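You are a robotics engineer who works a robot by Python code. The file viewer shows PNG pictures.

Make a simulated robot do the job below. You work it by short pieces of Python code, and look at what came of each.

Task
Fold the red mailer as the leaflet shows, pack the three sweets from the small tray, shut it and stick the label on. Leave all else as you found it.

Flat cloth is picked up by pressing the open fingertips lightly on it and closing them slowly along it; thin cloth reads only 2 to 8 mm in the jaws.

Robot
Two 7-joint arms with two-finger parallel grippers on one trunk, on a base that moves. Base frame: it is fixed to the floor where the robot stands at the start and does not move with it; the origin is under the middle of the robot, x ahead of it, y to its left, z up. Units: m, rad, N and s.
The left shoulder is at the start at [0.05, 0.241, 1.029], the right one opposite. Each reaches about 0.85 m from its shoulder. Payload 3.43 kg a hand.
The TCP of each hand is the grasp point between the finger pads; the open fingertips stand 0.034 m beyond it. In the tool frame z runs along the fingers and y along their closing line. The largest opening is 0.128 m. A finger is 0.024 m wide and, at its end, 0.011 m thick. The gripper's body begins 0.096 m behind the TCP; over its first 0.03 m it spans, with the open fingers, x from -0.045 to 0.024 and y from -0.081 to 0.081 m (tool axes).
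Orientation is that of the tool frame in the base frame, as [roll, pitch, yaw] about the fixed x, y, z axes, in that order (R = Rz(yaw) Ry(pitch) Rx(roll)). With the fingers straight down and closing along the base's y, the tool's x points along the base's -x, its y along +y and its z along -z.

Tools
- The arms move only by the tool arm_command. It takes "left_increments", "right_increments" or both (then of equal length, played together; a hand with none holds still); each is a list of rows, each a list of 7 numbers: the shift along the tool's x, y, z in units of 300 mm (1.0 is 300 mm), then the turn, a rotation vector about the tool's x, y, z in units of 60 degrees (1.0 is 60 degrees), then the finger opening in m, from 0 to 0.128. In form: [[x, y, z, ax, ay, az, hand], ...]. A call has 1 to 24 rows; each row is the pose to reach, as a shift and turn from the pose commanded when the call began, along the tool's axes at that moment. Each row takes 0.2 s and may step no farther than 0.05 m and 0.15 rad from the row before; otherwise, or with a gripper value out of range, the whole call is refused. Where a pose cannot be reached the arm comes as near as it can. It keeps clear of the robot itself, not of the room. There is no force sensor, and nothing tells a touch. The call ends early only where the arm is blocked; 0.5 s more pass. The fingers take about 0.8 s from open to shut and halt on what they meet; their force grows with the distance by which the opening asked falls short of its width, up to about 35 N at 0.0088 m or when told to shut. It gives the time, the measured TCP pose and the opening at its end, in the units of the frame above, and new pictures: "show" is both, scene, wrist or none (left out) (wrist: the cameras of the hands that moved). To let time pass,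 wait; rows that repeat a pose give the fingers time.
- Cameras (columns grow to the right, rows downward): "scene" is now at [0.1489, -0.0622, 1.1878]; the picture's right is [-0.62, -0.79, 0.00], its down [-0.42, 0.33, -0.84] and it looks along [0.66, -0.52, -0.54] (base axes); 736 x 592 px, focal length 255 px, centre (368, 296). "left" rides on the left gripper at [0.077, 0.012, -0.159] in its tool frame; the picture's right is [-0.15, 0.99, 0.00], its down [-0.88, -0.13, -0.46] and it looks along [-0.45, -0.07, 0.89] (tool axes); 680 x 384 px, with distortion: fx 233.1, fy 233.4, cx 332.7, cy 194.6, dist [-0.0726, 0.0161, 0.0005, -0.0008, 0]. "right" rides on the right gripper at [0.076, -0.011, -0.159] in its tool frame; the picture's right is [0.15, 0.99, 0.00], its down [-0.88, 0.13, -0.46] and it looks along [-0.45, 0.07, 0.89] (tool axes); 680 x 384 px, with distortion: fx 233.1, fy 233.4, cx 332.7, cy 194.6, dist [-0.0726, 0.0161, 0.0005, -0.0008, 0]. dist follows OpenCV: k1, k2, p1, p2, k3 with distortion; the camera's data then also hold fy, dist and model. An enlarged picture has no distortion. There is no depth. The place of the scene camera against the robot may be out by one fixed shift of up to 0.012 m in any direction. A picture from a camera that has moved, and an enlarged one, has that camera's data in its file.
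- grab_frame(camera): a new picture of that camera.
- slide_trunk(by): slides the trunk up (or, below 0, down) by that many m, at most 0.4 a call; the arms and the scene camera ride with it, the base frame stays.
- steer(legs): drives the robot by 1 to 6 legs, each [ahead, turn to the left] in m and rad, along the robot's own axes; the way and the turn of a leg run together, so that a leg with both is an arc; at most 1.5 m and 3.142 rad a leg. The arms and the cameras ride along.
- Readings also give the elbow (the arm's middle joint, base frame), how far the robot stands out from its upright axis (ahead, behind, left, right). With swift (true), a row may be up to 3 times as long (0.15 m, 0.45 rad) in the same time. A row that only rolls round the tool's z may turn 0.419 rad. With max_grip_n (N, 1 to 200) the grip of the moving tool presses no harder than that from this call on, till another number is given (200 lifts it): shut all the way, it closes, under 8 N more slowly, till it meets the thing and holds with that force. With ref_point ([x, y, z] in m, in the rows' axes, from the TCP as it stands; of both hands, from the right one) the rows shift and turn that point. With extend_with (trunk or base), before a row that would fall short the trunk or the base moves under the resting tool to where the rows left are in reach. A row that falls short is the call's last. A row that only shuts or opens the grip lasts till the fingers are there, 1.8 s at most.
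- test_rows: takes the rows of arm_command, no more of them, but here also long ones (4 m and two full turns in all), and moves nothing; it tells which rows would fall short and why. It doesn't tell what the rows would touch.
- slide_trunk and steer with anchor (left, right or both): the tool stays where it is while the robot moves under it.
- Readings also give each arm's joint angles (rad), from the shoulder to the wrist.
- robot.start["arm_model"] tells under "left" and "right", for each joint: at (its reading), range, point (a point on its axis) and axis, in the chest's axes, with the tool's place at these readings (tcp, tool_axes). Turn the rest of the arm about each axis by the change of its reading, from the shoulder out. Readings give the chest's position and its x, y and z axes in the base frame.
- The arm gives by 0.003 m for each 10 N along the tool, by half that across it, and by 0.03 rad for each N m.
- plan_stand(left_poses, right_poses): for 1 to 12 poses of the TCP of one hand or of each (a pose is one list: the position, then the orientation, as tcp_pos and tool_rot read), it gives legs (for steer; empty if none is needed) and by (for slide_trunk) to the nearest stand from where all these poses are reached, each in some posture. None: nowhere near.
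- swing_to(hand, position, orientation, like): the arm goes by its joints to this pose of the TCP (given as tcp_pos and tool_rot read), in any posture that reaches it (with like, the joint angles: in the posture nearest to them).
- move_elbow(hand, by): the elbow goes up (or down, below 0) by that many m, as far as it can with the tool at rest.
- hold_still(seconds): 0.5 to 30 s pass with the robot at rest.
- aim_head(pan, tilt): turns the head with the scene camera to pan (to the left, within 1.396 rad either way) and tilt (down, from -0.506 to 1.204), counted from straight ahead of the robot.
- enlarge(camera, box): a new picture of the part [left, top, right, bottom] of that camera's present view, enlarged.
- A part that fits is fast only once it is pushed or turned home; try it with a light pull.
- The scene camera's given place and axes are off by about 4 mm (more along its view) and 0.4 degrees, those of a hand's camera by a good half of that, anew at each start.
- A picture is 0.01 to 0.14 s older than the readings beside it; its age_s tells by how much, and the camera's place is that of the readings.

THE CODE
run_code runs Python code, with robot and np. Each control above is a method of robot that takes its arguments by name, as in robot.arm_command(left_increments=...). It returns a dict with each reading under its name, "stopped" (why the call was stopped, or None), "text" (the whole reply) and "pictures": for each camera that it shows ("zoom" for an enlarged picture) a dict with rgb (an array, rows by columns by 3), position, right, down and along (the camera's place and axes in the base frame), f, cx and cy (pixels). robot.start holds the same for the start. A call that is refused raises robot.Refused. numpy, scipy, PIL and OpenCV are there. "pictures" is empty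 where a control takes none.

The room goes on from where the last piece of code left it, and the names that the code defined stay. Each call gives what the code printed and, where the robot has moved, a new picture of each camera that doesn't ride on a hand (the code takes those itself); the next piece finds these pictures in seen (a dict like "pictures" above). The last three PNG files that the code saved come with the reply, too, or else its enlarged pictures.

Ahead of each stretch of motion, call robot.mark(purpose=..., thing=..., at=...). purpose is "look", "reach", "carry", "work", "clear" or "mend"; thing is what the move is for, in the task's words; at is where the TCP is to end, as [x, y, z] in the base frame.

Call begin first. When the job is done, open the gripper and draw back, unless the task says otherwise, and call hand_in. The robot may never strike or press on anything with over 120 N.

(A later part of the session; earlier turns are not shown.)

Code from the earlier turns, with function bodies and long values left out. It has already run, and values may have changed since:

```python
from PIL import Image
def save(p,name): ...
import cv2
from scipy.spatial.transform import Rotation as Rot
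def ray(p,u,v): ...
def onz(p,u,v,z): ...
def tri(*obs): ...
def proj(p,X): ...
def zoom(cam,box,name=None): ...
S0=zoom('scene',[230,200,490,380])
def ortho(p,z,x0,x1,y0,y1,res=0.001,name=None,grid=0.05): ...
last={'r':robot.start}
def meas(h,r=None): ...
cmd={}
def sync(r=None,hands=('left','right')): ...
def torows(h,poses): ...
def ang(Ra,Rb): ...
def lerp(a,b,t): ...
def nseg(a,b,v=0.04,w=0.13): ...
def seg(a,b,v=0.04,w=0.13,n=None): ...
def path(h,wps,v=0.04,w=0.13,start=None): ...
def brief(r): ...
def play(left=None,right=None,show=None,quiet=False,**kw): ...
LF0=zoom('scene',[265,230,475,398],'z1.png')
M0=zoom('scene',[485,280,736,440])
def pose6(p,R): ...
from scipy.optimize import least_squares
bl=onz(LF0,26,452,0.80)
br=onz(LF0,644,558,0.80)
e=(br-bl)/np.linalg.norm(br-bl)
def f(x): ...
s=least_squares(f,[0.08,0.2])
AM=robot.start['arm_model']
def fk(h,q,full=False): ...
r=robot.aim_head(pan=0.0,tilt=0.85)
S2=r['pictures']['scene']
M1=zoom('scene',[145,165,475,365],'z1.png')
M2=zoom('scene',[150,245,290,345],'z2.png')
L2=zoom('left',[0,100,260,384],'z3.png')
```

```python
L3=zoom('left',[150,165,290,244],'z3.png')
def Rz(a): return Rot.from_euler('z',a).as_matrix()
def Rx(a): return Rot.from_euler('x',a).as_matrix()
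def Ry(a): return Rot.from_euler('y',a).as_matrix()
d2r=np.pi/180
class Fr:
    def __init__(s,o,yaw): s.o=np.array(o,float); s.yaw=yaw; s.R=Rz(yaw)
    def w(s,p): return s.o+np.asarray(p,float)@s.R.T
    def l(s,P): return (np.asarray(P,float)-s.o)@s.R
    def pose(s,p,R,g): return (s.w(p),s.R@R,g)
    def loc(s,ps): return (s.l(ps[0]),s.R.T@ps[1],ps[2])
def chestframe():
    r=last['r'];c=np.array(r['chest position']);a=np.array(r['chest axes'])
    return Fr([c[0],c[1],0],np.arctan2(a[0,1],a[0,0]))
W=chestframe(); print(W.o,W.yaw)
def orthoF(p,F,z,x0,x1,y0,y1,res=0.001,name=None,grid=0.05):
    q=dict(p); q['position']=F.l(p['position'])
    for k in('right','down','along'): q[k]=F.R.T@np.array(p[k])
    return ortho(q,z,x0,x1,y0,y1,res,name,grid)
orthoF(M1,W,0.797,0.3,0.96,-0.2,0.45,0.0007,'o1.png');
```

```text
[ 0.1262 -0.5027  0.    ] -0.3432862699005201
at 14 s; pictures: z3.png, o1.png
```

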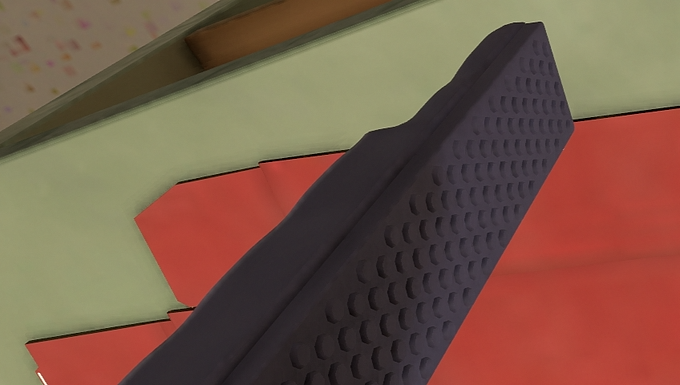

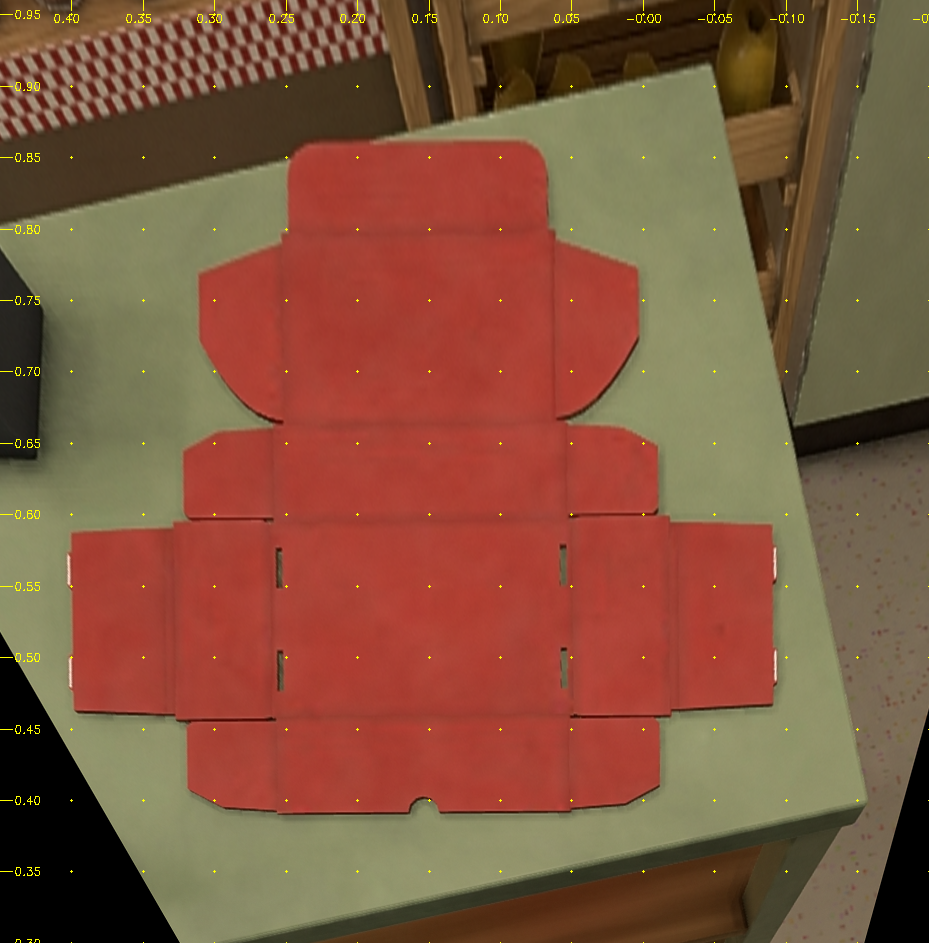

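```python
for a,b in [((259,163),(431,449)),((135,217),(513,430)),((26,344),(606,375))]:
    X,e=tri((L3,*a),(M1,*b)); print(W.l(X),e)
for a,b in [((186,108),(193,278)),((31,333),(208,340)),((351,505),(375,354)),((181,461),(302,359))]:
    X,e=tri((M2,*a),(S0,*b)); print('old/new scene',W.l(X),e)
for a,b in [((186,105),(37,204)),((31,333),(37,279)),((351,505),(265,394)),((181,461),(156,351))]:
    X,e=tri((M2,*a),(M0,*b)); print('old2/new scene',W.l(X),e)
LIM=np.array(AM['left']['range'])
def jac(h,q):
    P,R,pts,axs=fk(h,q,True)
    return P,R,np.vstack([np.cross(axs,P-pts).T,axs.T])
def ik(h,p,R,q0,it=60,center=0.02):
    q=np.array(q0,float)
    for k in range(it):
        P,RR,J=jac(h,q)
        e=np.r_[p-P,0.3*Rot.from_matrix(R@RR.T).as_rotvec()];J=J*np.r_[1,1,1,.3,.3,.3][:,None]
        Ji=J.T@np.linalg.inv(J@J.T+1e-4*np.eye(6))
        m=np.clip(0.35-(q-LIM[:,0]),0,None)-np.clip(0.35-(LIM[:,1]-q),0,None)
        dq=Ji@e+(np.eye(7)-Ji@J)@(m*(0.5 if k<it-8 else 0))
        dq*=min(1,0.3/np.abs(dq).max()); q=np.clip(q+dq,LIM[:,0],LIM[:,1])
    P,RR=fk(h,q)
    return q,np.linalg.norm(P-p)+0.3*ang(RR,R)
def margin(q): return np.minimum(q-LIM[:,0],LIM[:,1]-q)
rng=np.random.default_rng(0)
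def sols(h,p,R,zc=None,n=14):
    zc=zc or last['r']['chest position'][2]
    out=[]
    for i in range(n):
        q,e=ik(h,np.array(p)-[0,0,zc],R,rng.uniform(LIM[:,0]+.3,LIM[:,1]-.3))
        if e<0.002:
            el=fk(h,q,True)[2][3]+[0,0,zc]; out.append((round(margin(q).min(),2),q.round(2),el.round(2)))
    return sorted(out,key=lambda a:-a[0])
def tool(z,x):
    z=np.array(z,float);z/=np.linalg.norm(z);x=np.array(x,float);x=x-z*(x@z);x/=np.linalg.norm(x)
    return np.stack([x,np.cross(z,x),z],1)
d=0.44
for nm,p,R in [('front ear',[d-0.105,-0.17,0.80],tool([0,1,0],[-1,0,0])),('front up',[d-0.06,-0.17,0.835],tool([0,1,0],[0.3,0,1])),
   ('wing',[d+0.2,-0.16,0.80],tool([0.35,1,0],[1,0,0])),('wing up',[d+0.04,-0.16,0.93],tool([-0.1,1,0.35],[-0.3,0,1]))]:
    print(nm)
    for s in sols('right',p,R)[:4]: print('  ',s)
```

```text
[0.3954 0.0529 0.7853] [0.0046, 0.0046]
[ 0.4132 -0.0111  0.7848] [0.0049, 0.0049]
[ 0.4703 -0.0924  0.7847] [0.0054, 0.0054]
old/new scene [0.5939 0.4081 0.7916] [0.0019, 0.0019]
old/new scene [0.4701 0.4064 0.7903] [0.0015, 0.0015]
old/new scene [0.3964 0.2609 0.7907] [0.0014, 0.0014]
old/new scene [0.4152 0.3269 0.7878] [0.0009, 0.0009]
old2/new scene [0.5966 0.4096 0.7913] [0.0022, 0.0022]
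old2/new scene [0.473  0.4096 0.7884] [0.0025, 0.0025]
old2/new scene [0.3994 0.2635 0.7885] [0.0029, 0.0029]
old2/new scene [0.4168 0.328  0.7882] [0.0026, 0.0026]
front ear
   (np.float64(0.35), array([ 1.43,  1.27, -2.22,  1.84,  0.2 ,  1.07,  2.28]), array([ 0.15, -0.53,  1.  ]))
   (np.float64(0.33), array([ 0.27,  1.25, -0.83,  1.84, -0.24,  1.08,  2.68]), array([ 0.09, -0.53,  0.93]))
   (np.float64(0.13), array([-0.08,  0.32,  0.29,  1.84, -1.18,  1.75, -2.87]), array([ 0.05, -0.35,  0.74]))
   (np.float64(0.13), array([-0.08,  0.32,  0.29,  1.84, -1.18,  1.75, -2.87]), array([ 0.05, -0.35,  0.74]))
front up
   (np.float64(0.74), array([ 0.22,  1.07, -0.5 ,  1.77, -0.47,  1.16, -1.42]), array([ 0.1 , -0.51,  0.88]))
   (np.float64(0.74), array([ 0.14,  0.98, -0.34,  1.77, -0.6 ,  1.22, -1.31]), array([ 0.09, -0.49,  0.86]))
   (np.float64(0.6), array([ 0.06,  0.71, -0.05,  1.77, -0.88,  1.41, -1.1 ]), array([ 0.08, -0.44,  0.8 ]))
   (np.float64(0.38), array([ 0.08,  0.45,  0.16,  1.77, -1.1 ,  1.63, -0.95]), array([ 0.09, -0.38,  0.76]))
wing
   (np.float64(0.75), array([ 1.18,  0.63, -1.65,  0.78,  0.22,  1.12, -0.5 ]), array([ 0.29, -0.41,  0.93]))
   (np.float64(0.75), array([ 1.2 ,  0.63, -1.7 ,  0.78,  0.27,  1.12, -0.52]), array([ 0.29, -0.41,  0.93]))
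   (np.float64(0.58), array([ 0.75,  0.26,  0.02,  0.78, -1.39,  1.43, -0.02]), array([ 0.27, -0.32,  0.83]))
   (np.float64(0.35), array([ 1.34,  0.59, -2.09,  0.78, -2.51, -1.18,  2.5 ]), array([ 0.31, -0.4 ,  0.96]))
wing up
   (np.float64(0.62), array([ 0.79,  0.84, -0.88,  1.32, -0.13,  1.38, -2.03]), array([ 0.21, -0.46,  0.88]))
   (np.float64(0.38), array([ 0.52,  0.39, -0.04,  1.32,  2.31, -1.62,  1.57]), array([ 0.21, -0.36,  0.79]))
   (np.float64(0.35), array([ 1.58,  0.85, -2.22,  1.32, -2.5 , -1.52,  0.59]), array([ 0.27, -0.46,  1.02]))
   (np.float64(0.35), array([ 0.54,  0.55, -0.27,  1.32,  2.52, -1.51,  1.44]), array([ 0.2 , -0.4 ,  0.81]))
at 14 s; pictures: none, as the robot has not moved
```

```python
def test(left=None,right=None):
    for h,x in(('left',left),('right',right)):
        if not x: continue
        if len(x)>24: x=[x[i] for i in np.linspace(0,len(x)-1,24).round().astype(int)]
        print(h,robot.test_rows(**{h+'_increments':torows(h,x)})['text'])
def ease(poses_fn,n):
    return [poses_fn((1-np.cos(np.pi*(i+1)/n))/2*0.6+0.4*(i+1)/n) for i in range(n)]
def sm(a,b,v=0.035,w=0.11,n=None):
    n=n or max(2,nseg(a,b,v,w)); return ease(lambda t:lerp(a,b,t),n)
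ZB=0.789
for nm,uv in dict(fl=(188,383),fr=(438,383),bl=(238,275),br=(446,274),corner=(703,447),farcorner=(534,125),edge=(0,578)).items(): print(nm,W.l(onz(M1,*uv,ZB if len(nm)==2 else ZB-0.003)))
a=25*d2r
RH=tool([np.sin(a),0,-np.cos(a)],[-1,0,0])
def at_tip(c,R,off): return np.array(c,float)-R@np.array(off,float)
HOFF=[0.012,0,0.034]
hoverL=W.pose(at_tip([0.552,0.219,ZB+0.035],RH,HOFF),RH,0.04)
RF=tool([0,1,0],[-1,0,0])
readyR=W.pose([0.335,-0.26,0.79],RF,0.05)
pl=sm(cmd['left'],hoverL); pr=sm(cmd['right'],readyR,w=0.11)
print(len(pl),len(pr))
test(pl,pr)
```

```text
fl [0.4645 0.264  0.789 ]
fr [0.4646 0.051  0.789 ]
bl [0.6068 0.2643 0.789 ]
br [0.6084 0.0528 0.789 ]
corner [ 0.4022 -0.1608  0.786 ]
farcorner [ 0.9359 -0.0509  0.786 ]
edge [0.2992 0.3307 0.786 ]
9 15
left every row is in reach
right every row is in reach
at 14 s; pictures: scene
```

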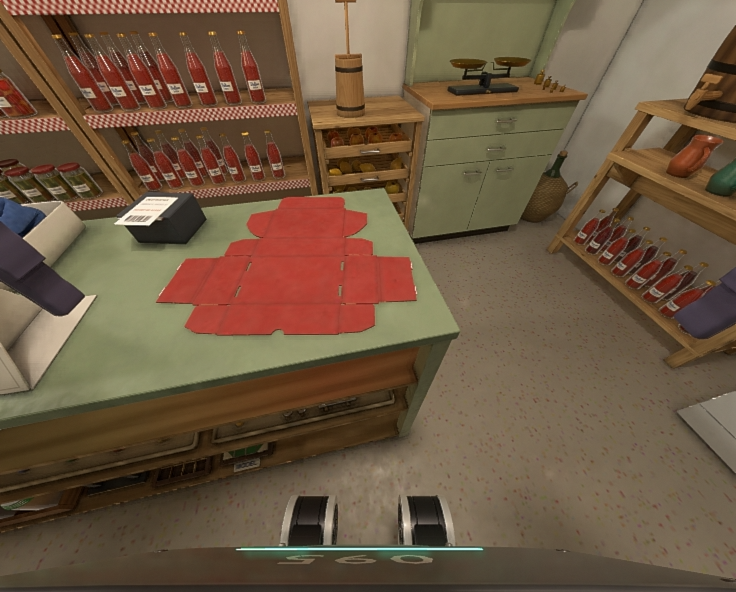

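```python
robot.mark(purpose='reach',thing='red mailer',at=hoverL[0].tolist())
pl=sm(cmd['left'],hoverL,n=15)
r=play(pl,pr)
def grab(c): return robot.grab_frame(camera=c)['pictures'][c]
l=grab('left');rr=grab('right');save(l,'l.png');save(rr,'r.png')
print(r['chest position'],r['left_elbow'],r['right_elbow'])
```

```text
t=17.8 stopped=None
 left p=[ 0.7159 -0.4832  0.8606] err=[-0.0005 -0.0021  0.0007] aerr=0.005 g=0.0400 q=[1.95, 0.805, -1.923, 1.836, -1.724, 1.203, -2.077]
 right p=[ 0.3535 -0.8596  0.7903] err=[-0.0006  0.0007  0.0003] aerr=0.003 g=0.0557 q=[-0.105, 0.632, 0.253, 1.597, 2.225, -1.761, 0.072]
[0.1262, -0.5031, 1.0332] [0.5238, -0.1647, 1.1103] [0.0189, -0.9199, 0.7844]
at 18 s; pictures: scene, l.png, r.png
```

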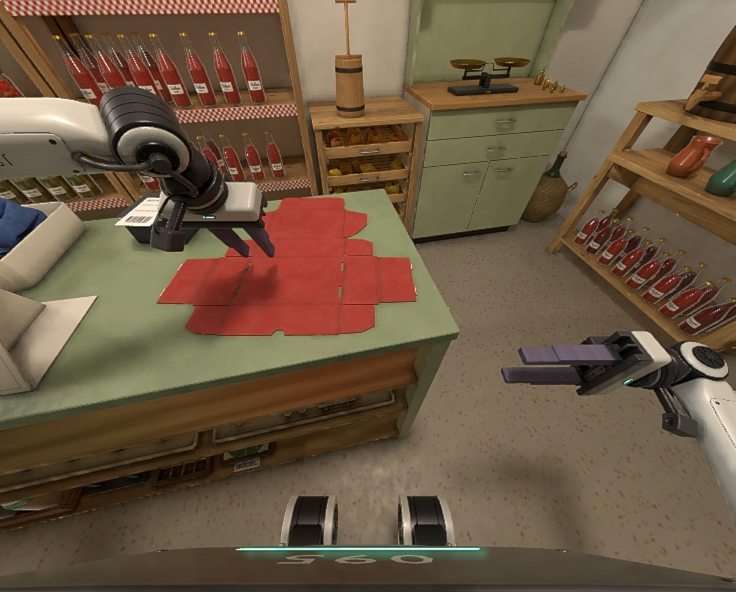

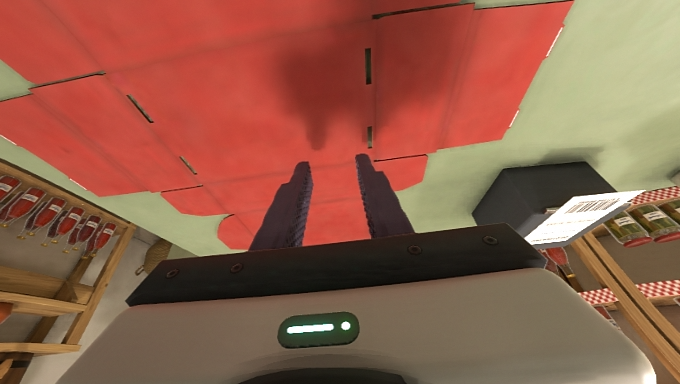

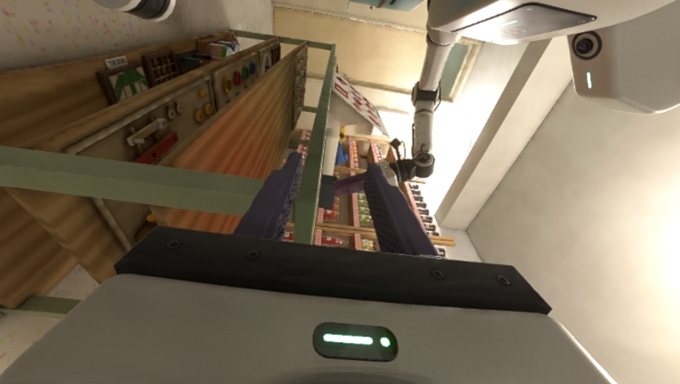

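```python
R4=zoom('right',[270,140,390,240],'z1.png'); print(W.l(R4['position']))
L4=zoom('left',[330,0,600,170],'z2.png')
L5=zoom('left',[0,50,260,230],'z3.png')
```

```text
[ 0.259  -0.4209  0.7781]
at 18 s; pictures: z1.png, z2.png, z3.png
```

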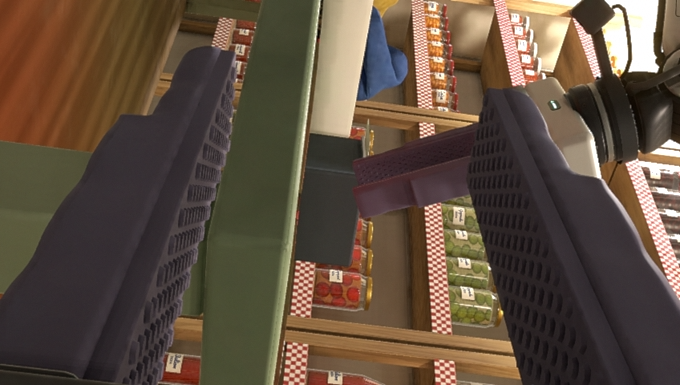

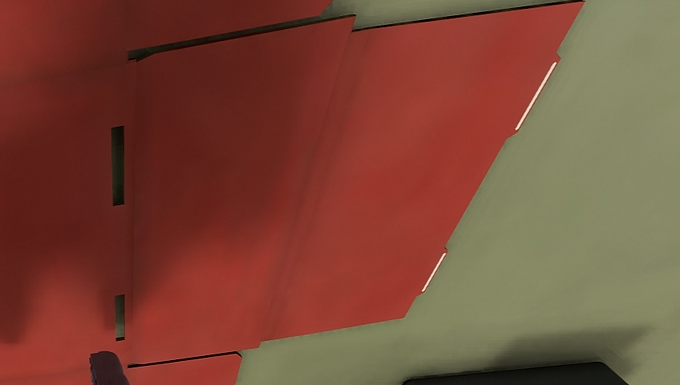

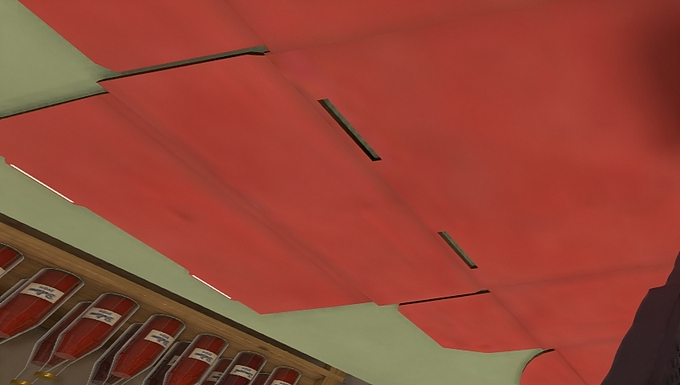

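```python
X,e=tri((R4,296,248),(M1,703,447));print('corner',W.l(X),e)
for uv in[(296,248),(312,60),(281,375)]:
    o,dd=ray(R4,*uv);print(W.R.T@dd)
for a_,b_ in [((583,3),(31,333)),((404,318),(188,105)),((355,17),(222,347)),((123,205),(443,304))]:
    X,e=tri((L4,*a_),(M2,*b_)); print(W.l(X),e)
for a_,b_ in [((583,3),(542,147)),((355,17),(497,151))]:
    X,e=tri((L4,*a_),(L2,*b_)); print('ll',W.l(X),e)
for z in(0.783,0.786,0.789):
    print(z,W.l(onz(L4,583,3,z)),W.l(onz(L4,404,318,z)),W.l(onz(L5,261,314,z)),W.l(onz(M1,25,379,z)),W.l(onz(M1,91,282,z)),W.l(onz(M1,590,279,z)))
```

```text
corner [ 0.4048 -0.1625  0.7817] [0.0002, 0.0002]
[0.491  0.8711 0.0119]
[0.2989 0.9543 0.0026]
[0.6086 0.7934 0.0133]
[0.4676 0.4015 0.7903] [0.0022, 0.0022]
[0.5467 0.3615 0.8314] [0.001, 0.001]
[0.4592 0.3282 0.7938] [0.001, 0.001]
[0.5033 0.2658 0.7782] [0.0096, 0.0096]
ll [0.47   0.4077 0.7795] [0.0011, 0.0011]
ll [0.4644 0.3358 0.7799] [0.0012, 0.0012]
0.783 [0.4699 0.4053 0.783 ] [0.5943 0.406  0.783 ] [ 0.5911 -0.0816  0.783 ] [0.4739 0.4118 0.783 ] [0.6029 0.4152 0.783 ] [ 0.6078 -0.0946  0.783 ]
0.786 [0.469  0.4025 0.786 ] [0.5914 0.4032 0.786 ] [ 0.5882 -0.0767  0.786 ] [0.4714 0.4086 0.786 ] [0.5994 0.4119 0.786 ] [ 0.6042 -0.0939  0.786 ]
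0.789 [0.468  0.3997 0.789 ] [0.5884 0.4004 0.789 ] [ 0.5853 -0.0717  0.789 ] [0.4689 0.4053 0.789 ] [0.5959 0.4087 0.789 ] [ 0.6007 -0.0931  0.789 ]
at 18 s; pictures: none, as the robot has not moved
```

```python
def tipz(h,off,r=None):
    p,R=meas(h,r); return W.l(p+R@np.array(off))
pressL=W.pose(at_tip([0.555,0.219,0.781],RH,HOFF),RH,0.04)
robot.mark(purpose='reach',thing='red mailer',at=pressL[0].tolist())
r=play(left=sm(cmd['left'],pressL,n=5))
print(tipz('left',HOFF))
```

```text
t=19.1 stopped=None
 left p=[ 0.7179 -0.4825  0.8193] err=[-0.0013 -0.0004  0.0024] aerr=0.006 g=0.0398 q=[1.869, 0.799, -1.955, 1.836, -1.815, 1.136, -2.033]
 right p=[ 0.3535 -0.8596  0.7903] err=[-0.0006  0.0007  0.0003] aerr=0.003 g=0.0503 q=[-0.105, 0.632, 0.253, 1.597, 2.225, -1.761, 0.07]
[0.554  0.2183 0.7834]
at 19 s; pictures: scene
```

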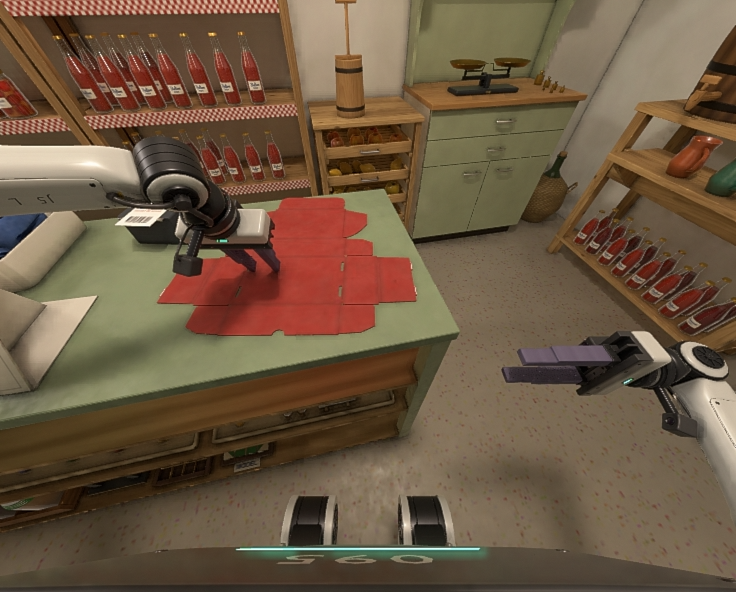

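```python
ZB=0.784
dragL=W.pose(at_tip([0.555-0.09,0.219-0.152,0.7808],RH,HOFF),RH,0.04)
pl=sm(cmd['left'],dragL,v=0.016)
test(pl)
robot.mark(purpose='carry',thing='red mailer',at=dragL[0].tolist())
r=play(left=pl)
print(tipz('left',HOFF),r['chest position'])
M3=zoom('scene',[200,200,560,420],'z1.png')
orthoF(M3,W,ZB,0.25,0.85,-0.3,0.32,0.0007,'o1.png');
```

```text
left every row is in reach
t=22.0 stopped=None
 left p=[ 0.5814 -0.5957  0.8186] err=[-0.0019 -0.0008  0.0019] aerr=0.006 g=0.0395 q=[1.88, 0.429, -1.885, 2.026, -1.85, 1.302, -1.491]
 right p=[ 0.3535 -0.8595  0.7904] err=[-0.0006  0.0008  0.0004] aerr=0.003 g=0.0503 q=[-0.106, 0.635, 0.257, 1.606, 2.231, -1.759, 0.08]
[0.4636 0.0657 0.7827] [0.1257, -0.5021, 1.0304]
at 22 s; pictures: scene, z1.png, o1.png
```

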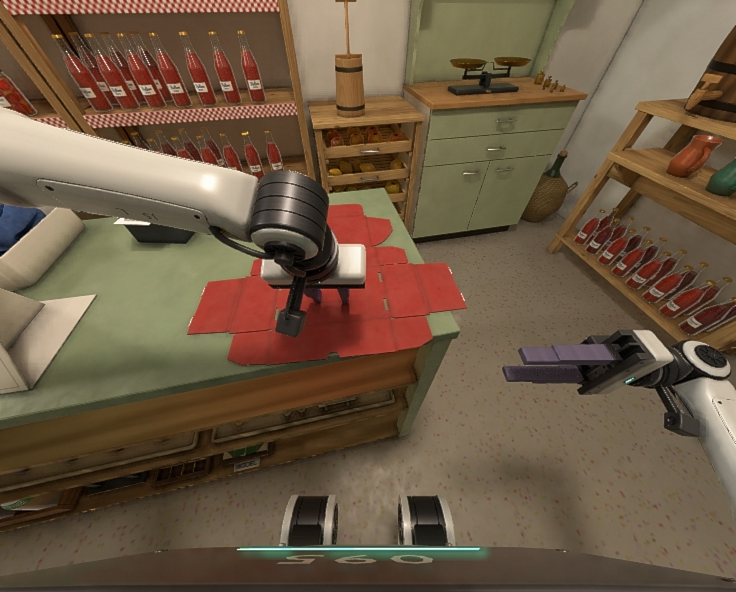

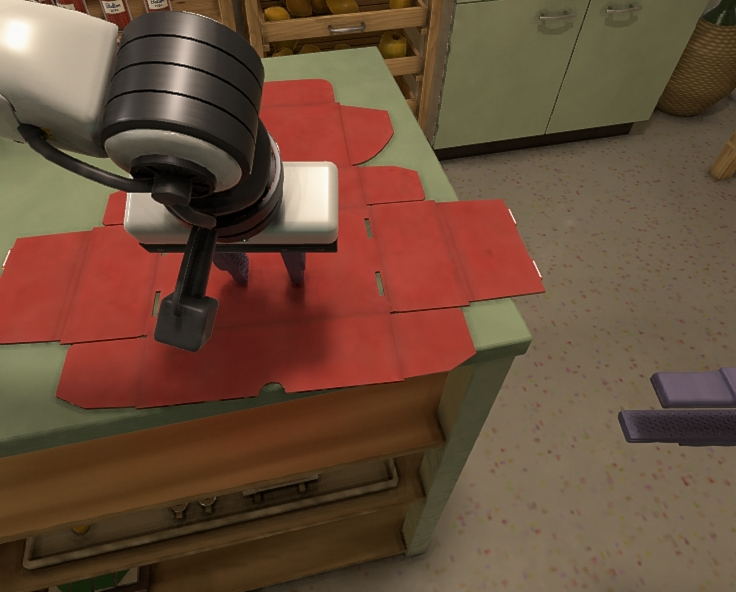

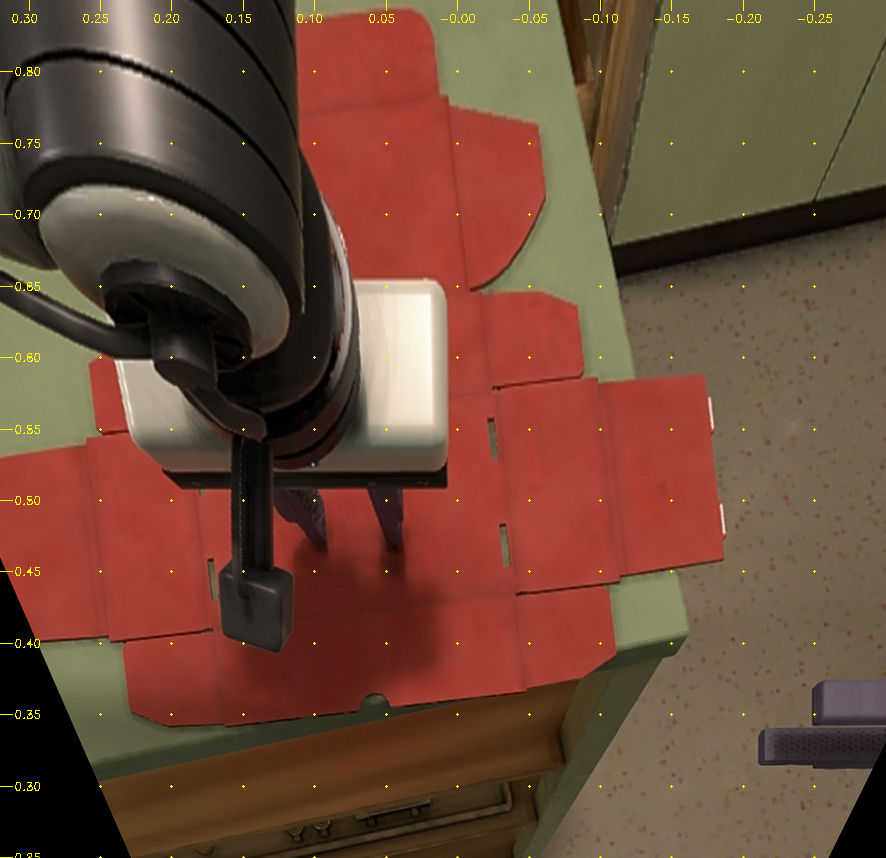

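```python
R5=zoom('right',[290,140,360,215],'z1.png')
L6=zoom('left',[270,120,400,200],'z2.png')
print(W.R.T@meas('left')[1]); print(RH)
```

```text
[[-0.9043  0.0018  0.4269]
 [ 0.003   1.      0.0022]
 [-0.4268  0.0032 -0.9043]]
[[-0.9063  0.      0.4226]
 [ 0.      1.      0.    ]
 [-0.4226  0.     -0.9063]]
at 22 s; pictures: z1.png, z2.png
```

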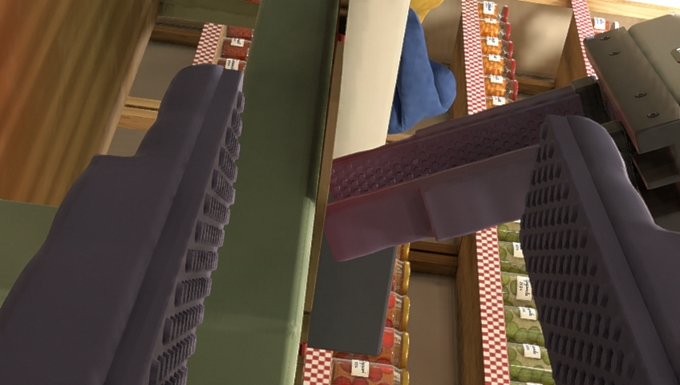

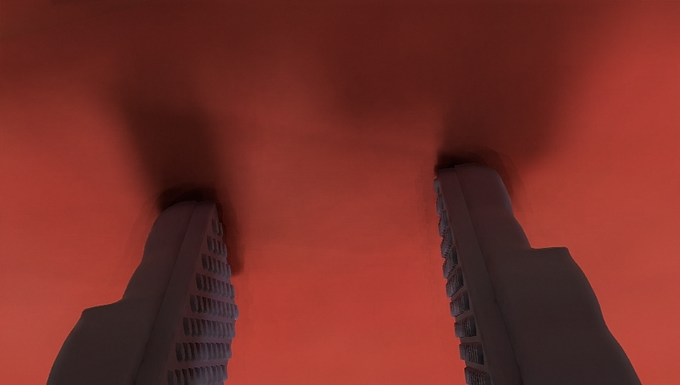

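```python
def mark_img(p,pts,name,col=(0,255,255),lines=None):
    im=np.ascontiguousarray(np.asarray(p['rgb']).astype('uint8')).copy()
    if pts is not None and len(pts):
        for u,v in proj(p,np.array(pts)):
            if abs(u)<5000 and abs(v)<5000: cv2.drawMarker(im,(int(round(u)),int(round(v))),col,cv2.MARKER_CROSS,9,1)
    for ln in lines or []:
        ln=np.array(ln); ln=np.vstack([np.linspace(a,b,6) for a,b in zip(ln[:-1],ln[1:])])
        if ((ln-np.array(p['position']))@np.array(p['along'])).min()<0.01: continue
        uv=proj(p,ln)
        if np.abs(uv).max()<8000: cv2.polylines(im,[(uv*16).round().astype(np.int32)],False,col,1,cv2.LINE_AA,4)
    Image.fromarray(im).save(name)
def tips(h,r=None):
    r=r or last['r'];p,R=meas(h,r);g=r[h+'_gripper_width']/2
    return [p+R@np.array([sx*0.012,sy*g,0.034]) for sy in(-1,1) for sx in(-1,1)]
r=robot.grab_frame(camera='scene'); print(r.keys())
SA=zoom('scene',[490,335,560,391]); mark_img(SA,tips('right'),'z1.png')
SB=zoom('scene',[295,270,365,326]); mark_img(SB,tips('left'),'z2.png')
mark_img(L6,tips('left'),'z3.png')
```

```text
dict_keys(['stopped', 'text', 'taken', 'pictures'])
at 22 s; pictures: z1.png, z2.png, z3.png
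```

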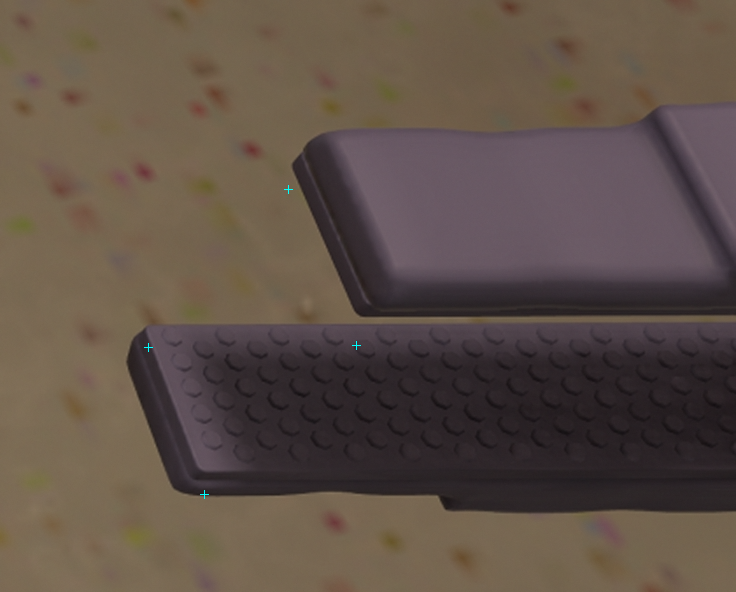

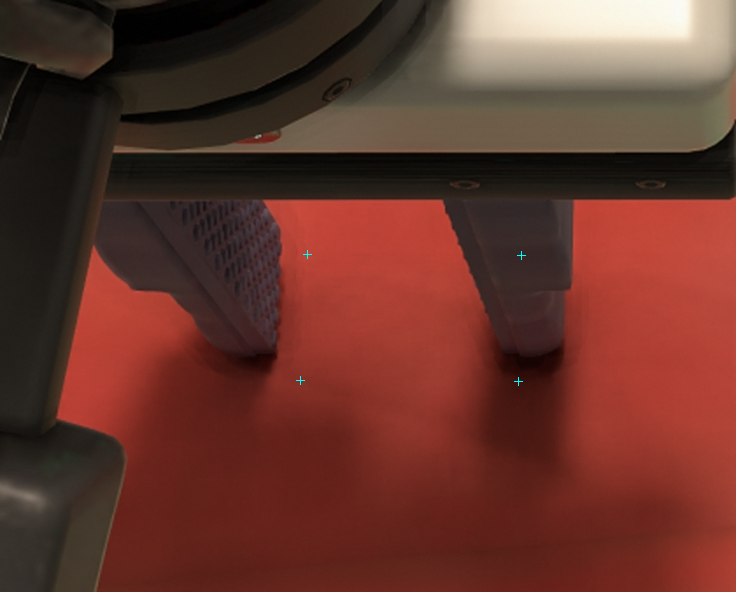

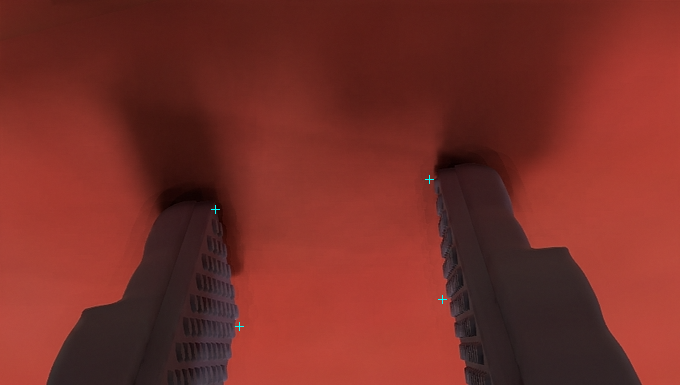

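```python
from scipy.ndimage import map_coordinates, gaussian_filter
CAL={k:np.zeros(6) for k in('scene','left','right')}
def corr(p,c):
    A=np.stack([p['right'],p['down'],p['along']],1).astype(float)
    q=dict(p); q['position']=np.array(p['position'])+A@c[:3]; B=A@Rot.from_rotvec(c[3:]).as_matrix()
    q['right'],q['down'],q['along']=B[:,0],B[:,1],B[:,2]; return q
L7=zoom('left',[0,0,340,192]);L8=zoom('left',[340,0,680,192]); R6=zoom('right',[230,130,460,260],'z1.png'); mark_img(R6,tips('right'),'z1.png')
tipsL=tips('left');tipsR=tips('right')
def tipsg(h,extra):
    r=last['r'];p,R=meas(h,r);g=r[h+'_gripper_width']/2+extra
    return np.array([p+R@np.array([sx*0.012,sy*g,0.034]) for sy in(-1,1) for sx in(-1,1)])
TL=tipsg('left',0.0008);TR=tipsg('right',0.0008)
def redness(p):
    im=np.asarray(p['rgb']).astype(float); return gaussian_filter((im[...,0]-im[...,1])/(im.sum(2)+60),0.8)
names=['uf','ve','ai','vi','vw','vt','ut']; dim0=np.array([0.139,0.170,0.064,0.252,0.158,0.093,0.342])
def edges(D):
    uf,ve,ai,vi,vw,vt,ut=D;E=[]
    for s in(1,-1):
        E+=[((-uf,s*0.025),(-uf,s*0.095),(-1,0)),((-0.115,s*ve),(-0.082,s*ve),(0,s)),((0.082,s*ve),(0.115,s*ve),(0,s)),
            ((-ai,s*0.2),(-ai,s*0.243),(-1,0)),((ai,s*0.2),(ai,s*0.243),(1,0)),((-0.014,s*vi),(0.014,s*vi),(0,s)),
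            ((0.21,s*vw),(0.24,s*vw),(0,s)),((0.29,s*vt),(0.32,s*vt),(0,s)),((ut,s*0.005),(ut,s*0.06),(1,0))]
    P=[];N=[]
    for a_,b_,n in E:
        for t in np.linspace(0,1,5): P.append([*(np.array(a_)*(1-t)+np.array(b_)*t),0]);N.append([*n,0])
    return np.array(P),np.array(N,float)
ZB=0.783
imgs=[('scene',M1,0),('scene',M2,0),('left',L2,0),('left',L3,0),('left',L4,0),('left',L5,0),('scene',M3,1),('left',L7,1),('left',L8,1)]
RED=[redness(p) for _,p,_ in imgs]
def unpack(x): return x[:6],x[6:12],x[12:19],[x[19:22],x[22:25]]
x=np.r_[np.zeros(12),dim0,0.540,0.160,0.0,0.4935,0.074,6.8*d2r]
def wpts(P,ps): return W.w(np.array([ps[0],ps[1],ZB])+P@Rz(ps[2]).T)
for it,rad in enumerate([0.010,0.007,0.004,0.003]):
    cs,cl,D,ps=unpack(x);P,N=edges(D);obs=[]
    for (cam,p,k),red in zip(imgs,RED):
        q=corr(p,cs if cam=='scene' else cl);ts=np.linspace(-rad,rad,61);o=[]
        g=np.asarray(p['rgb']).astype(float)
        for i in range(len(P)):
            X=wpts(P[i]+ts[:,None]*N[i],ps[k])
            if ((X-q['position'])@q['along']).min()<0.02: continue
            uv=proj(q,X)
            if uv.min()<2 or uv[:,0].max()>red.shape[1]-3 or uv[:,1].max()>red.shape[0]-3: continue
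            v=map_coordinates(red,uv.T[::-1],order=1)
            c=g[int(uv[-1,1]),int(uv[-1,0])]
            if v[:5].mean()<0.24 or v[-5:].mean()>0.1 or (c[2]>c[1]*0.95): continue
            th=(v[:5].mean()+v[-5:].mean())/2; th=max(th,v[:5].mean()*0.72); j=np.argmax(v<th)
            f=(v[j-1]-th)/(v[j-1]-v[j]); o.append((i,uv[j-1]*(1-f)+uv[j]*f))
        obs.append(o)
    def res(x):
        cs,cl,D,ps=unpack(x);P,N=edges(D);R_=[]
        for (cam,p,k),o in zip(imgs,obs):
            q=corr(p,cs if cam=='scene' else cl)
            for i,uv in o:
                X=(W.l(onz(q,*uv,ZB))-[ps[k][0],ps[k][1],ZB])@Rz(ps[k][2]); R_.append((X-P[i])@N[i]/0.0012)
        R_+=list(((proj(corr(SA,cs),TR)-[(149,325),(202,472),(292,165),(357,315)])/4).ravel())
        R_+=list(((proj(corr(SB,cs),TL[[1,3]])-[(501,353),(275,352)])/4).ravel())
        R_+=list(((proj(corr(L6,cl),TL[[1,3]])-[(215,202),(436,170)])/3).ravel())
        R_+=list(cs[:3]/0.007)+list(cs[3:]/0.006)+list(cl[:3]/0.002)+list(cl[3:]/0.004)
        return np.array(R_)
    s=least_squares(res,x,loss='soft_l1',x_scale=0.001);x=s.x
    print([len(o) for o in obs],np.sqrt((s.fun**2).mean()))
cs,cl,D,ps=unpack(x);print(cs,cl,dict(zip(names,D.round(4))),ps,s.fun[-28:-12].round(1),sep='\n')
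```

```text
[87, 30, 10, 4, 7, 8, 63, 7, 16] 0.4975660365751724
[87, 30, 28, 14, 12, 19, 63, 15, 15] 0.5008370542508437
[84, 30, 29, 14, 13, 19, 65, 13, 15] 0.4908384355786287
[78, 30, 27, 14, 13, 20, 58, 13, 16] 0.477320358010476
[ 0.0052  0.0029  0.005  -0.0054 -0.0052 -0.0005]
[-0.0001  0.0025 -0.002   0.0018 -0.0009 -0.012 ]
{'uf': np.float64(0.1371), 've': np.float64(0.1684), 'ai': np.float64(0.0642), 'vi': np.float64(0.2491), 'vw': np.float64(0.1555), 'vt': np.float64(0.091), 'ut': np.float64(0.335)}
[array([0.5322, 0.1558, 0.0109]), array([0.4862, 0.0694, 0.1194])]
[-1.   0.3 -0.3  0.9 -0.3 -1.   0.5  1.   1.  -0.4  0.5 -0.4  0.1 -1.1 -0.   0.1]
at 22 s; pictures: z1.png
```

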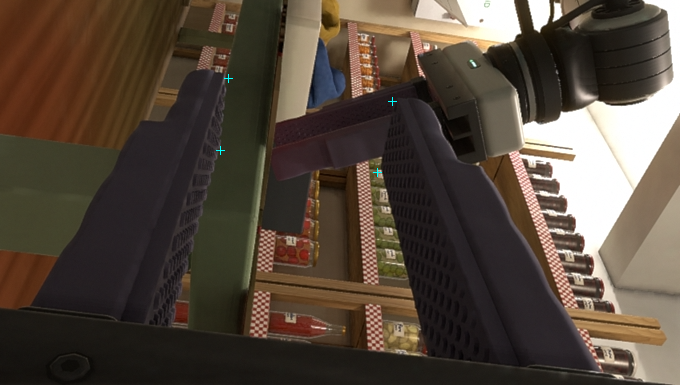

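```python
CAL['scene']=cs.copy();CAL['left']=cl.copy()
def zoom(cam,box,name=None):
    p=corr(robot.enlarge(camera=cam,box=list(box))['pictures']['zoom'],CAL[cam])
    if name: save(p,name)
    return p
def grab(c,name=None):
    p=corr(robot.grab_frame(camera=c)['pictures'][c],CAL[c])
    if name: save(p,name)
    return p
def boxframe(x,y,yaw,z=None): return Fr(W.w([x,y,ZB if z is None else z]),W.yaw+yaw)
B0=boxframe(*ps[0]);B=boxframe(*ps[1])
im=orthoF(corr(M1,cs),B0,0,-0.16,0.36,-0.27,0.27,0.0005,None,grid=0.02)
Image.fromarray(im).save('o1.png')
im=orthoF(corr(M1,cs),B0,0,-0.16,0.36,-0.27,0.27,0.0005,None,grid=0).astype(float)[...,0]
from scipy.signal import find_peaks
def prof(v,c0): 
    v=gaussian_filter(v,8)-gaussian_filter(v,1.5);pk,_=find_peaks(v,height=1.2);return [(round(c0-i*0.0005,4),round(v[i],1)) for i in pk]
print(prof(im[:,440:640].mean(1),0.36))
for u0,u1 in[(-0.012,0.012),(-0.12,-0.08),(0.08,0.12),(0.17,0.25)]: print(u0,prof(im[int((0.36-u1)/0.0005):int((0.36-u0)/0.0005)].mean(0),0.27))
q=corr(M1,cs)
print('table corner',W.l(onz(q,703,447,0.7805)),W.l(onz(q,534,125,0.7805)),W.l(onz(q,0,578,0.7805)))
```

```text
[(np.float64(0.3555), np.float64(3.9)), (np.float64(0.3435), np.float64(7.0)), (np.float64(0.273), np.float64(3.7)), (np.float64(0.1385), np.float64(4.8)), (np.float64(0.07), np.float64(4.7)), (np.float64(-0.0685), np.float64(5.0)), (np.float64(-0.1275), np.float64(2.9)), (np.float64(-0.1375), np.float64(37.3))]
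-0.012 [(np.float64(0.253), np.float64(10.3)), (np.float64(0.184), np.float64(3.2)), (np.float64(0.177), np.float64(5.5)), (np.float64(0.151), np.float64(2.1)), (np.float64(0.107), np.float64(6.4)), (np.float64(-0.1075), np.float64(6.1)), (np.float64(-0.176), np.float64(3.1)), (np.float64(-0.1825), np.float64(4.6)), (np.float64(-0.214), np.float64(1.3)), (np.float64(-0.2525), np.float64(17.1))]
-0.12 [(np.float64(0.26), np.float64(8.4)), (np.float64(0.1715), np.float64(10.0)), (np.float64(0.105), np.float64(5.1)), (np.float64(-0.104), np.float64(4.8)), (np.float64(-0.1715), np.float64(16.6))]
0.08 [(np.float64(0.1725), np.float64(10.2)), (np.float64(0.1055), np.float64(4.8)), (np.float64(-0.104), np.float64(5.6)), (np.float64(-0.153), np.float64(1.7)), (np.float64(-0.1715), np.float64(18.4))]
0.17 [(np.float64(0.16), np.float64(5.5)), (np.float64(0.0975), np.float64(4.1)), (np.float64(-0.096), np.float64(8.2)), (np.float64(-0.159), np.float64(7.7)), (np.float64(-0.241), np.float64(1.3)), (np.float64(-0.254), np.float64(8.1))]
table corner [ 0.4005 -0.1628  0.7805] [ 0.9259 -0.0511  0.7805] [0.2971 0.3277 0.7805]
at 22 s; pictures: o1.png
```

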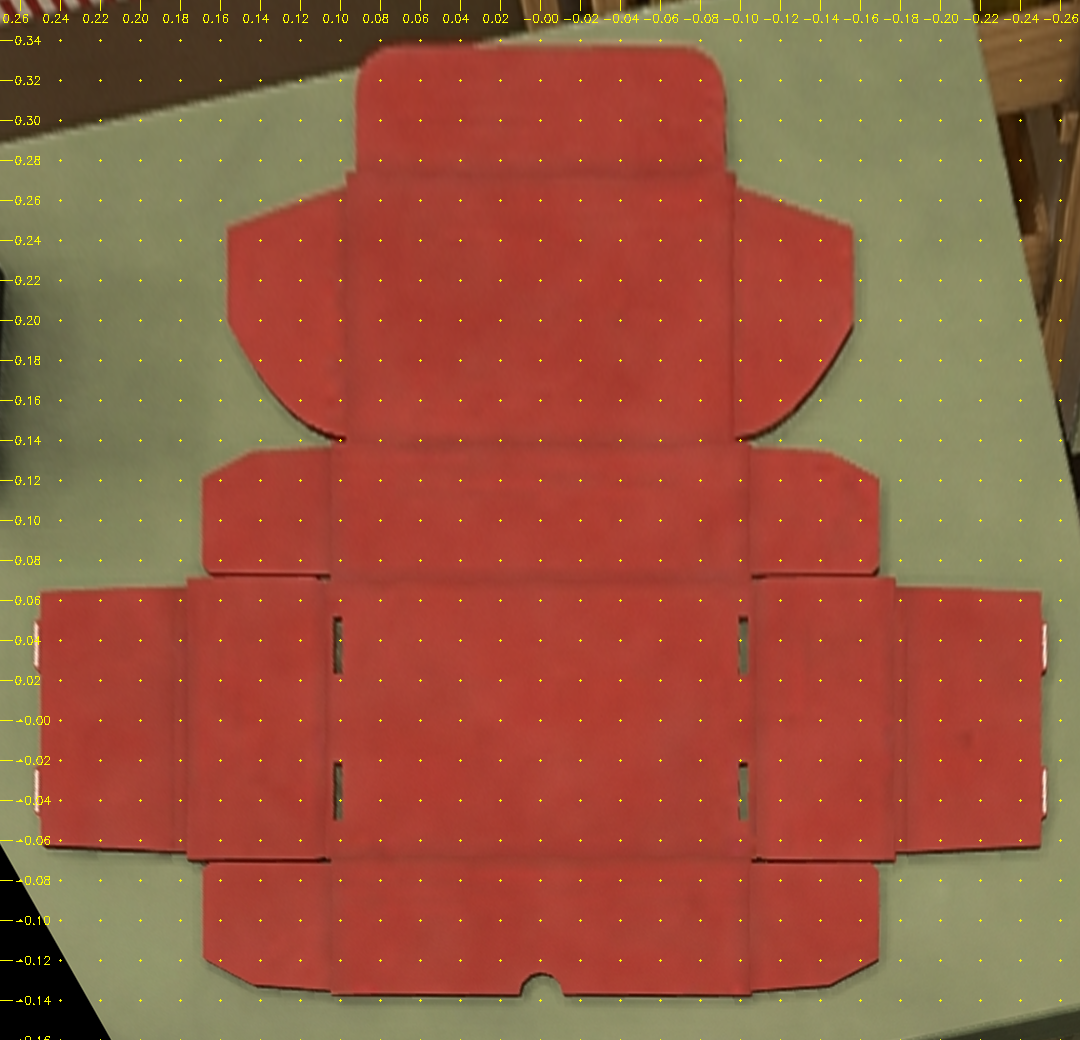

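```python
def holdpose(B,u,v,dz,g=0.06,R=None):
    R=RH if R is None else R
    return B.pose(at_tip([u,v,dz],R,HOFF),R,g)
Bt=boxframe(0.45,0.005,0.0)
a0=cmd['left']
up=(a0[0]+[0,0,0.012],a0[1],0.05)
pl=[up]+seg(up,holdpose(B,0.02,0.052,0.010),n=3)+seg(holdpose(B,0.02,0.052,0.010),holdpose(B,0.02,0.052,-0.0050),n=3)
pl+=[pl[-1]]
robot.mark(purpose='mend',thing='red mailer',at=pl[-1][0].tolist())
r=play(left=pl); print(tipz('left',HOFF))
robot.mark(purpose='carry',thing='red mailer',at=holdpose(Bt,0.02,0.052,-0.005)[0].tolist())
r=play(left=sm(cmd['left'],holdpose(Bt,0.02,0.052,-0.005),v=0.011)); print(tipz('left',HOFF))
M4=zoom('scene',[200,200,560,420],'z1.png')
orthoF(M4,W,ZB,0.25,0.85,-0.3,0.32,0.0007,'o1.png');
```

```text
t=23.7 stopped=None
 left p=[ 0.6339 -0.5556  0.8187] err=[-0.0011 -0.0016  0.0048] aerr=0.003 g=0.0598 q=[1.888, 0.552, -1.929, 1.965, -1.841, 1.278, -1.553]
 right p=[ 0.3531 -0.8597  0.7905] err=[-0.001   0.0006  0.0005] aerr=0.003 g=0.0503 q=[-0.106, 0.634, 0.257, 1.604, 2.229, -1.759, 0.079]
[0.4994 0.1215 0.7828]
t=25.4 stopped=None
 left p=[ 0.5843 -0.6059  0.8184] err=[-0.0004  0.0001  0.0045] aerr=0.014 g=0.0595 q=[1.873, 0.398, -1.881, 1.988, -1.852, 1.3, -1.485]
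 right p=[ 0.3534 -0.8596  0.7904] err=[-0.0007  0.0007  0.0004] aerr=0.003 g=0.0503 q=[-0.106, 0.635, 0.257, 1.604, 2.229, -1.759, 0.079]
[0.4701 0.0571 0.7826]
at 25 s; pictures: scene, z1.png, o1.png
```

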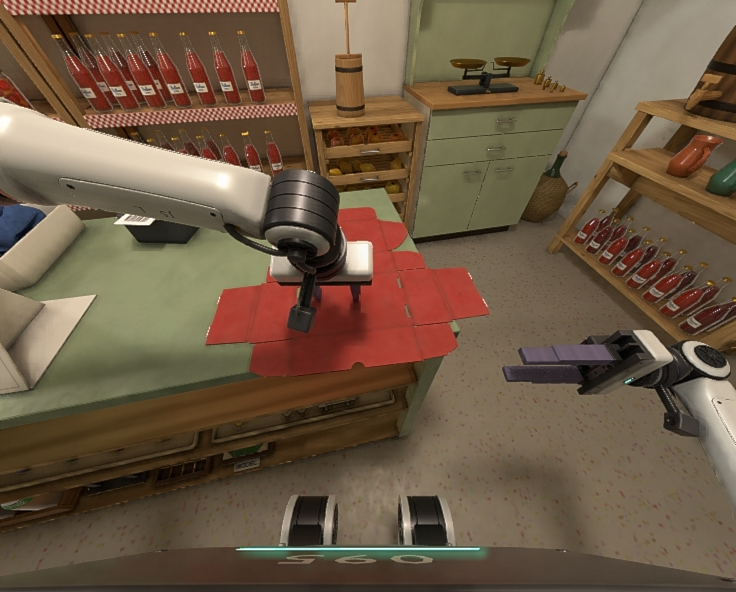

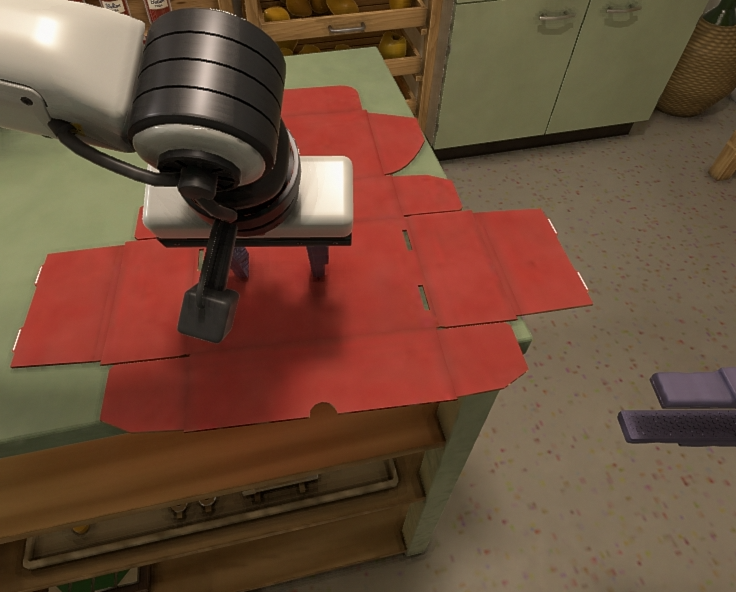

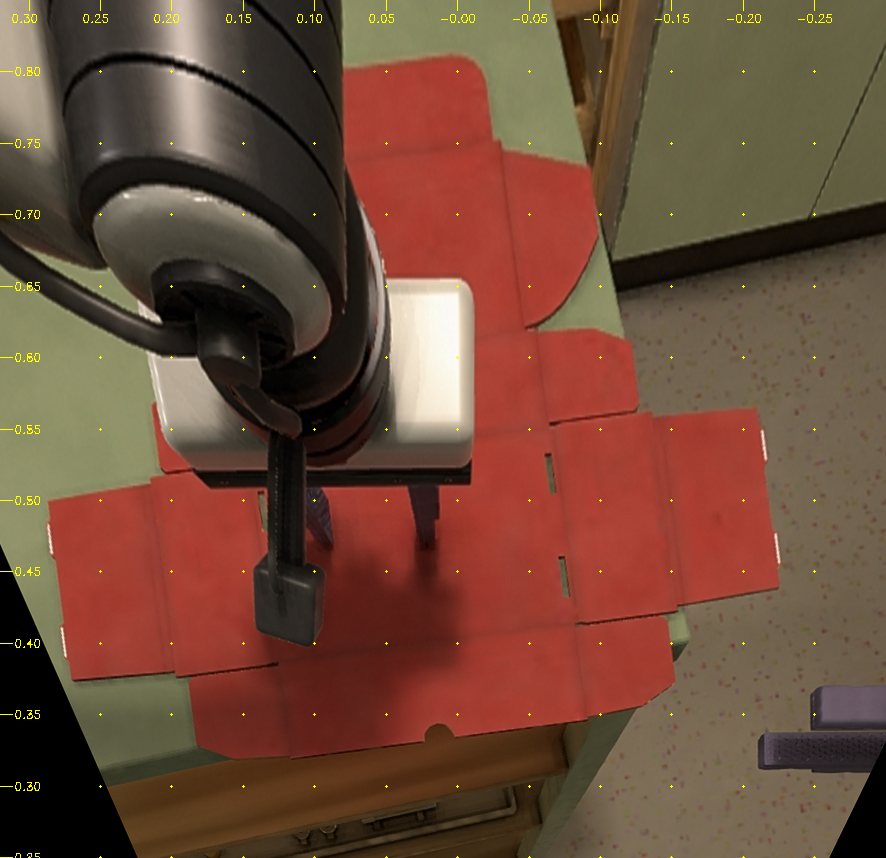

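```python
DIM=D.copy()
def fitflat(pics,ps0,sel=None):
    ps=np.array(ps0,float);P,N=edges(DIM)
    if sel is not None: m=sel(P);P,N=P[m],N[m]
    for rad in(0.010,0.005,0.003):
        o=[]
        for q in pics:
            red=redness(q);ts=np.linspace(-rad,rad,61);g=np.asarray(q['rgb']).astype(float)
            for i in range(len(P)):
                X=wpts(P[i]+ts[:,None]*N[i],ps)
                if ((X-q['position'])@q['along']).min()<0.02: continue
                uv=proj(q,X)
                if uv.min()<2 or uv[:,0].max()>red.shape[1]-3 or uv[:,1].max()>red.shape[0]-3: continue
                v=map_coordinates(red,uv.T[::-1],order=1);c=g[int(uv[-1,1]),int(uv[-1,0])]
                if v[:5].mean()<0.24 or v[-5:].mean()>0.1 or (c[2]>c[1]*0.95): continue
                th=max((v[:5].mean()+v[-5:].mean())/2,v[:5].mean()*0.72); j=np.argmax(v<th)
                f=(v[j-1]-th)/(v[j-1]-v[j]); o.append((i,W.l(X[j-1]*(1-f)+X[j]*f)))
        s=least_squares(lambda p:[(((X-[p[0],p[1],ZB])@Rz(p[2]))-P[i])@N[i]/0.001 for i,X in o],ps,loss='soft_l1',x_scale=0.001);ps=s.x
    print('fit',ps[:2],ps[2]/d2r,len(o),np.sqrt((s.fun**2).mean()).round(2)); return ps
pb=fitflat([M4],[0.469,0.031,7.4*d2r]);B=boxframe(*pb)
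pinch=B.pose([0,-0.238,-0.0015],RF,0.016)
pr=sm(cmd['right'],pinch,v=0.03)
test(None,pr+[Bt.pose([0,-0.238,-0.0015],RF,0.0)])
robot.mark(purpose='mend',thing='red mailer',at=pinch[0].tolist())
pr=[(p,R,max(g,0.03) if i<len(pr)-1 else g) for i,(p,R,g) in enumerate(pr)]
r=play(right=pr+[(pinch[0],pinch[1],0.0)])
R7=zoom('right',[230,130,460,260],'z1.png')
```

```text
fit [0.4687 0.0305] 7.51332743765102 53 0.39
right every row is in reach
t=27.7 stopped=None
 left p=[ 0.5842 -0.6062  0.8183] err=[-0.0005 -0.0002  0.0044] aerr=0.012 g=0.0596 q=[1.871, 0.396, -1.881, 1.984, -1.848, 1.3, -1.489]
 right p=[ 0.5267 -0.8666  0.7818] err=[-0.001  -0.0022  0.0003] aerr=0.005 g=0.0019 q=[0.682, 0.449, -0.162, 0.789, 1.995, -1.906, -0.094]
at 28 s; pictures: scene, z1.png
```

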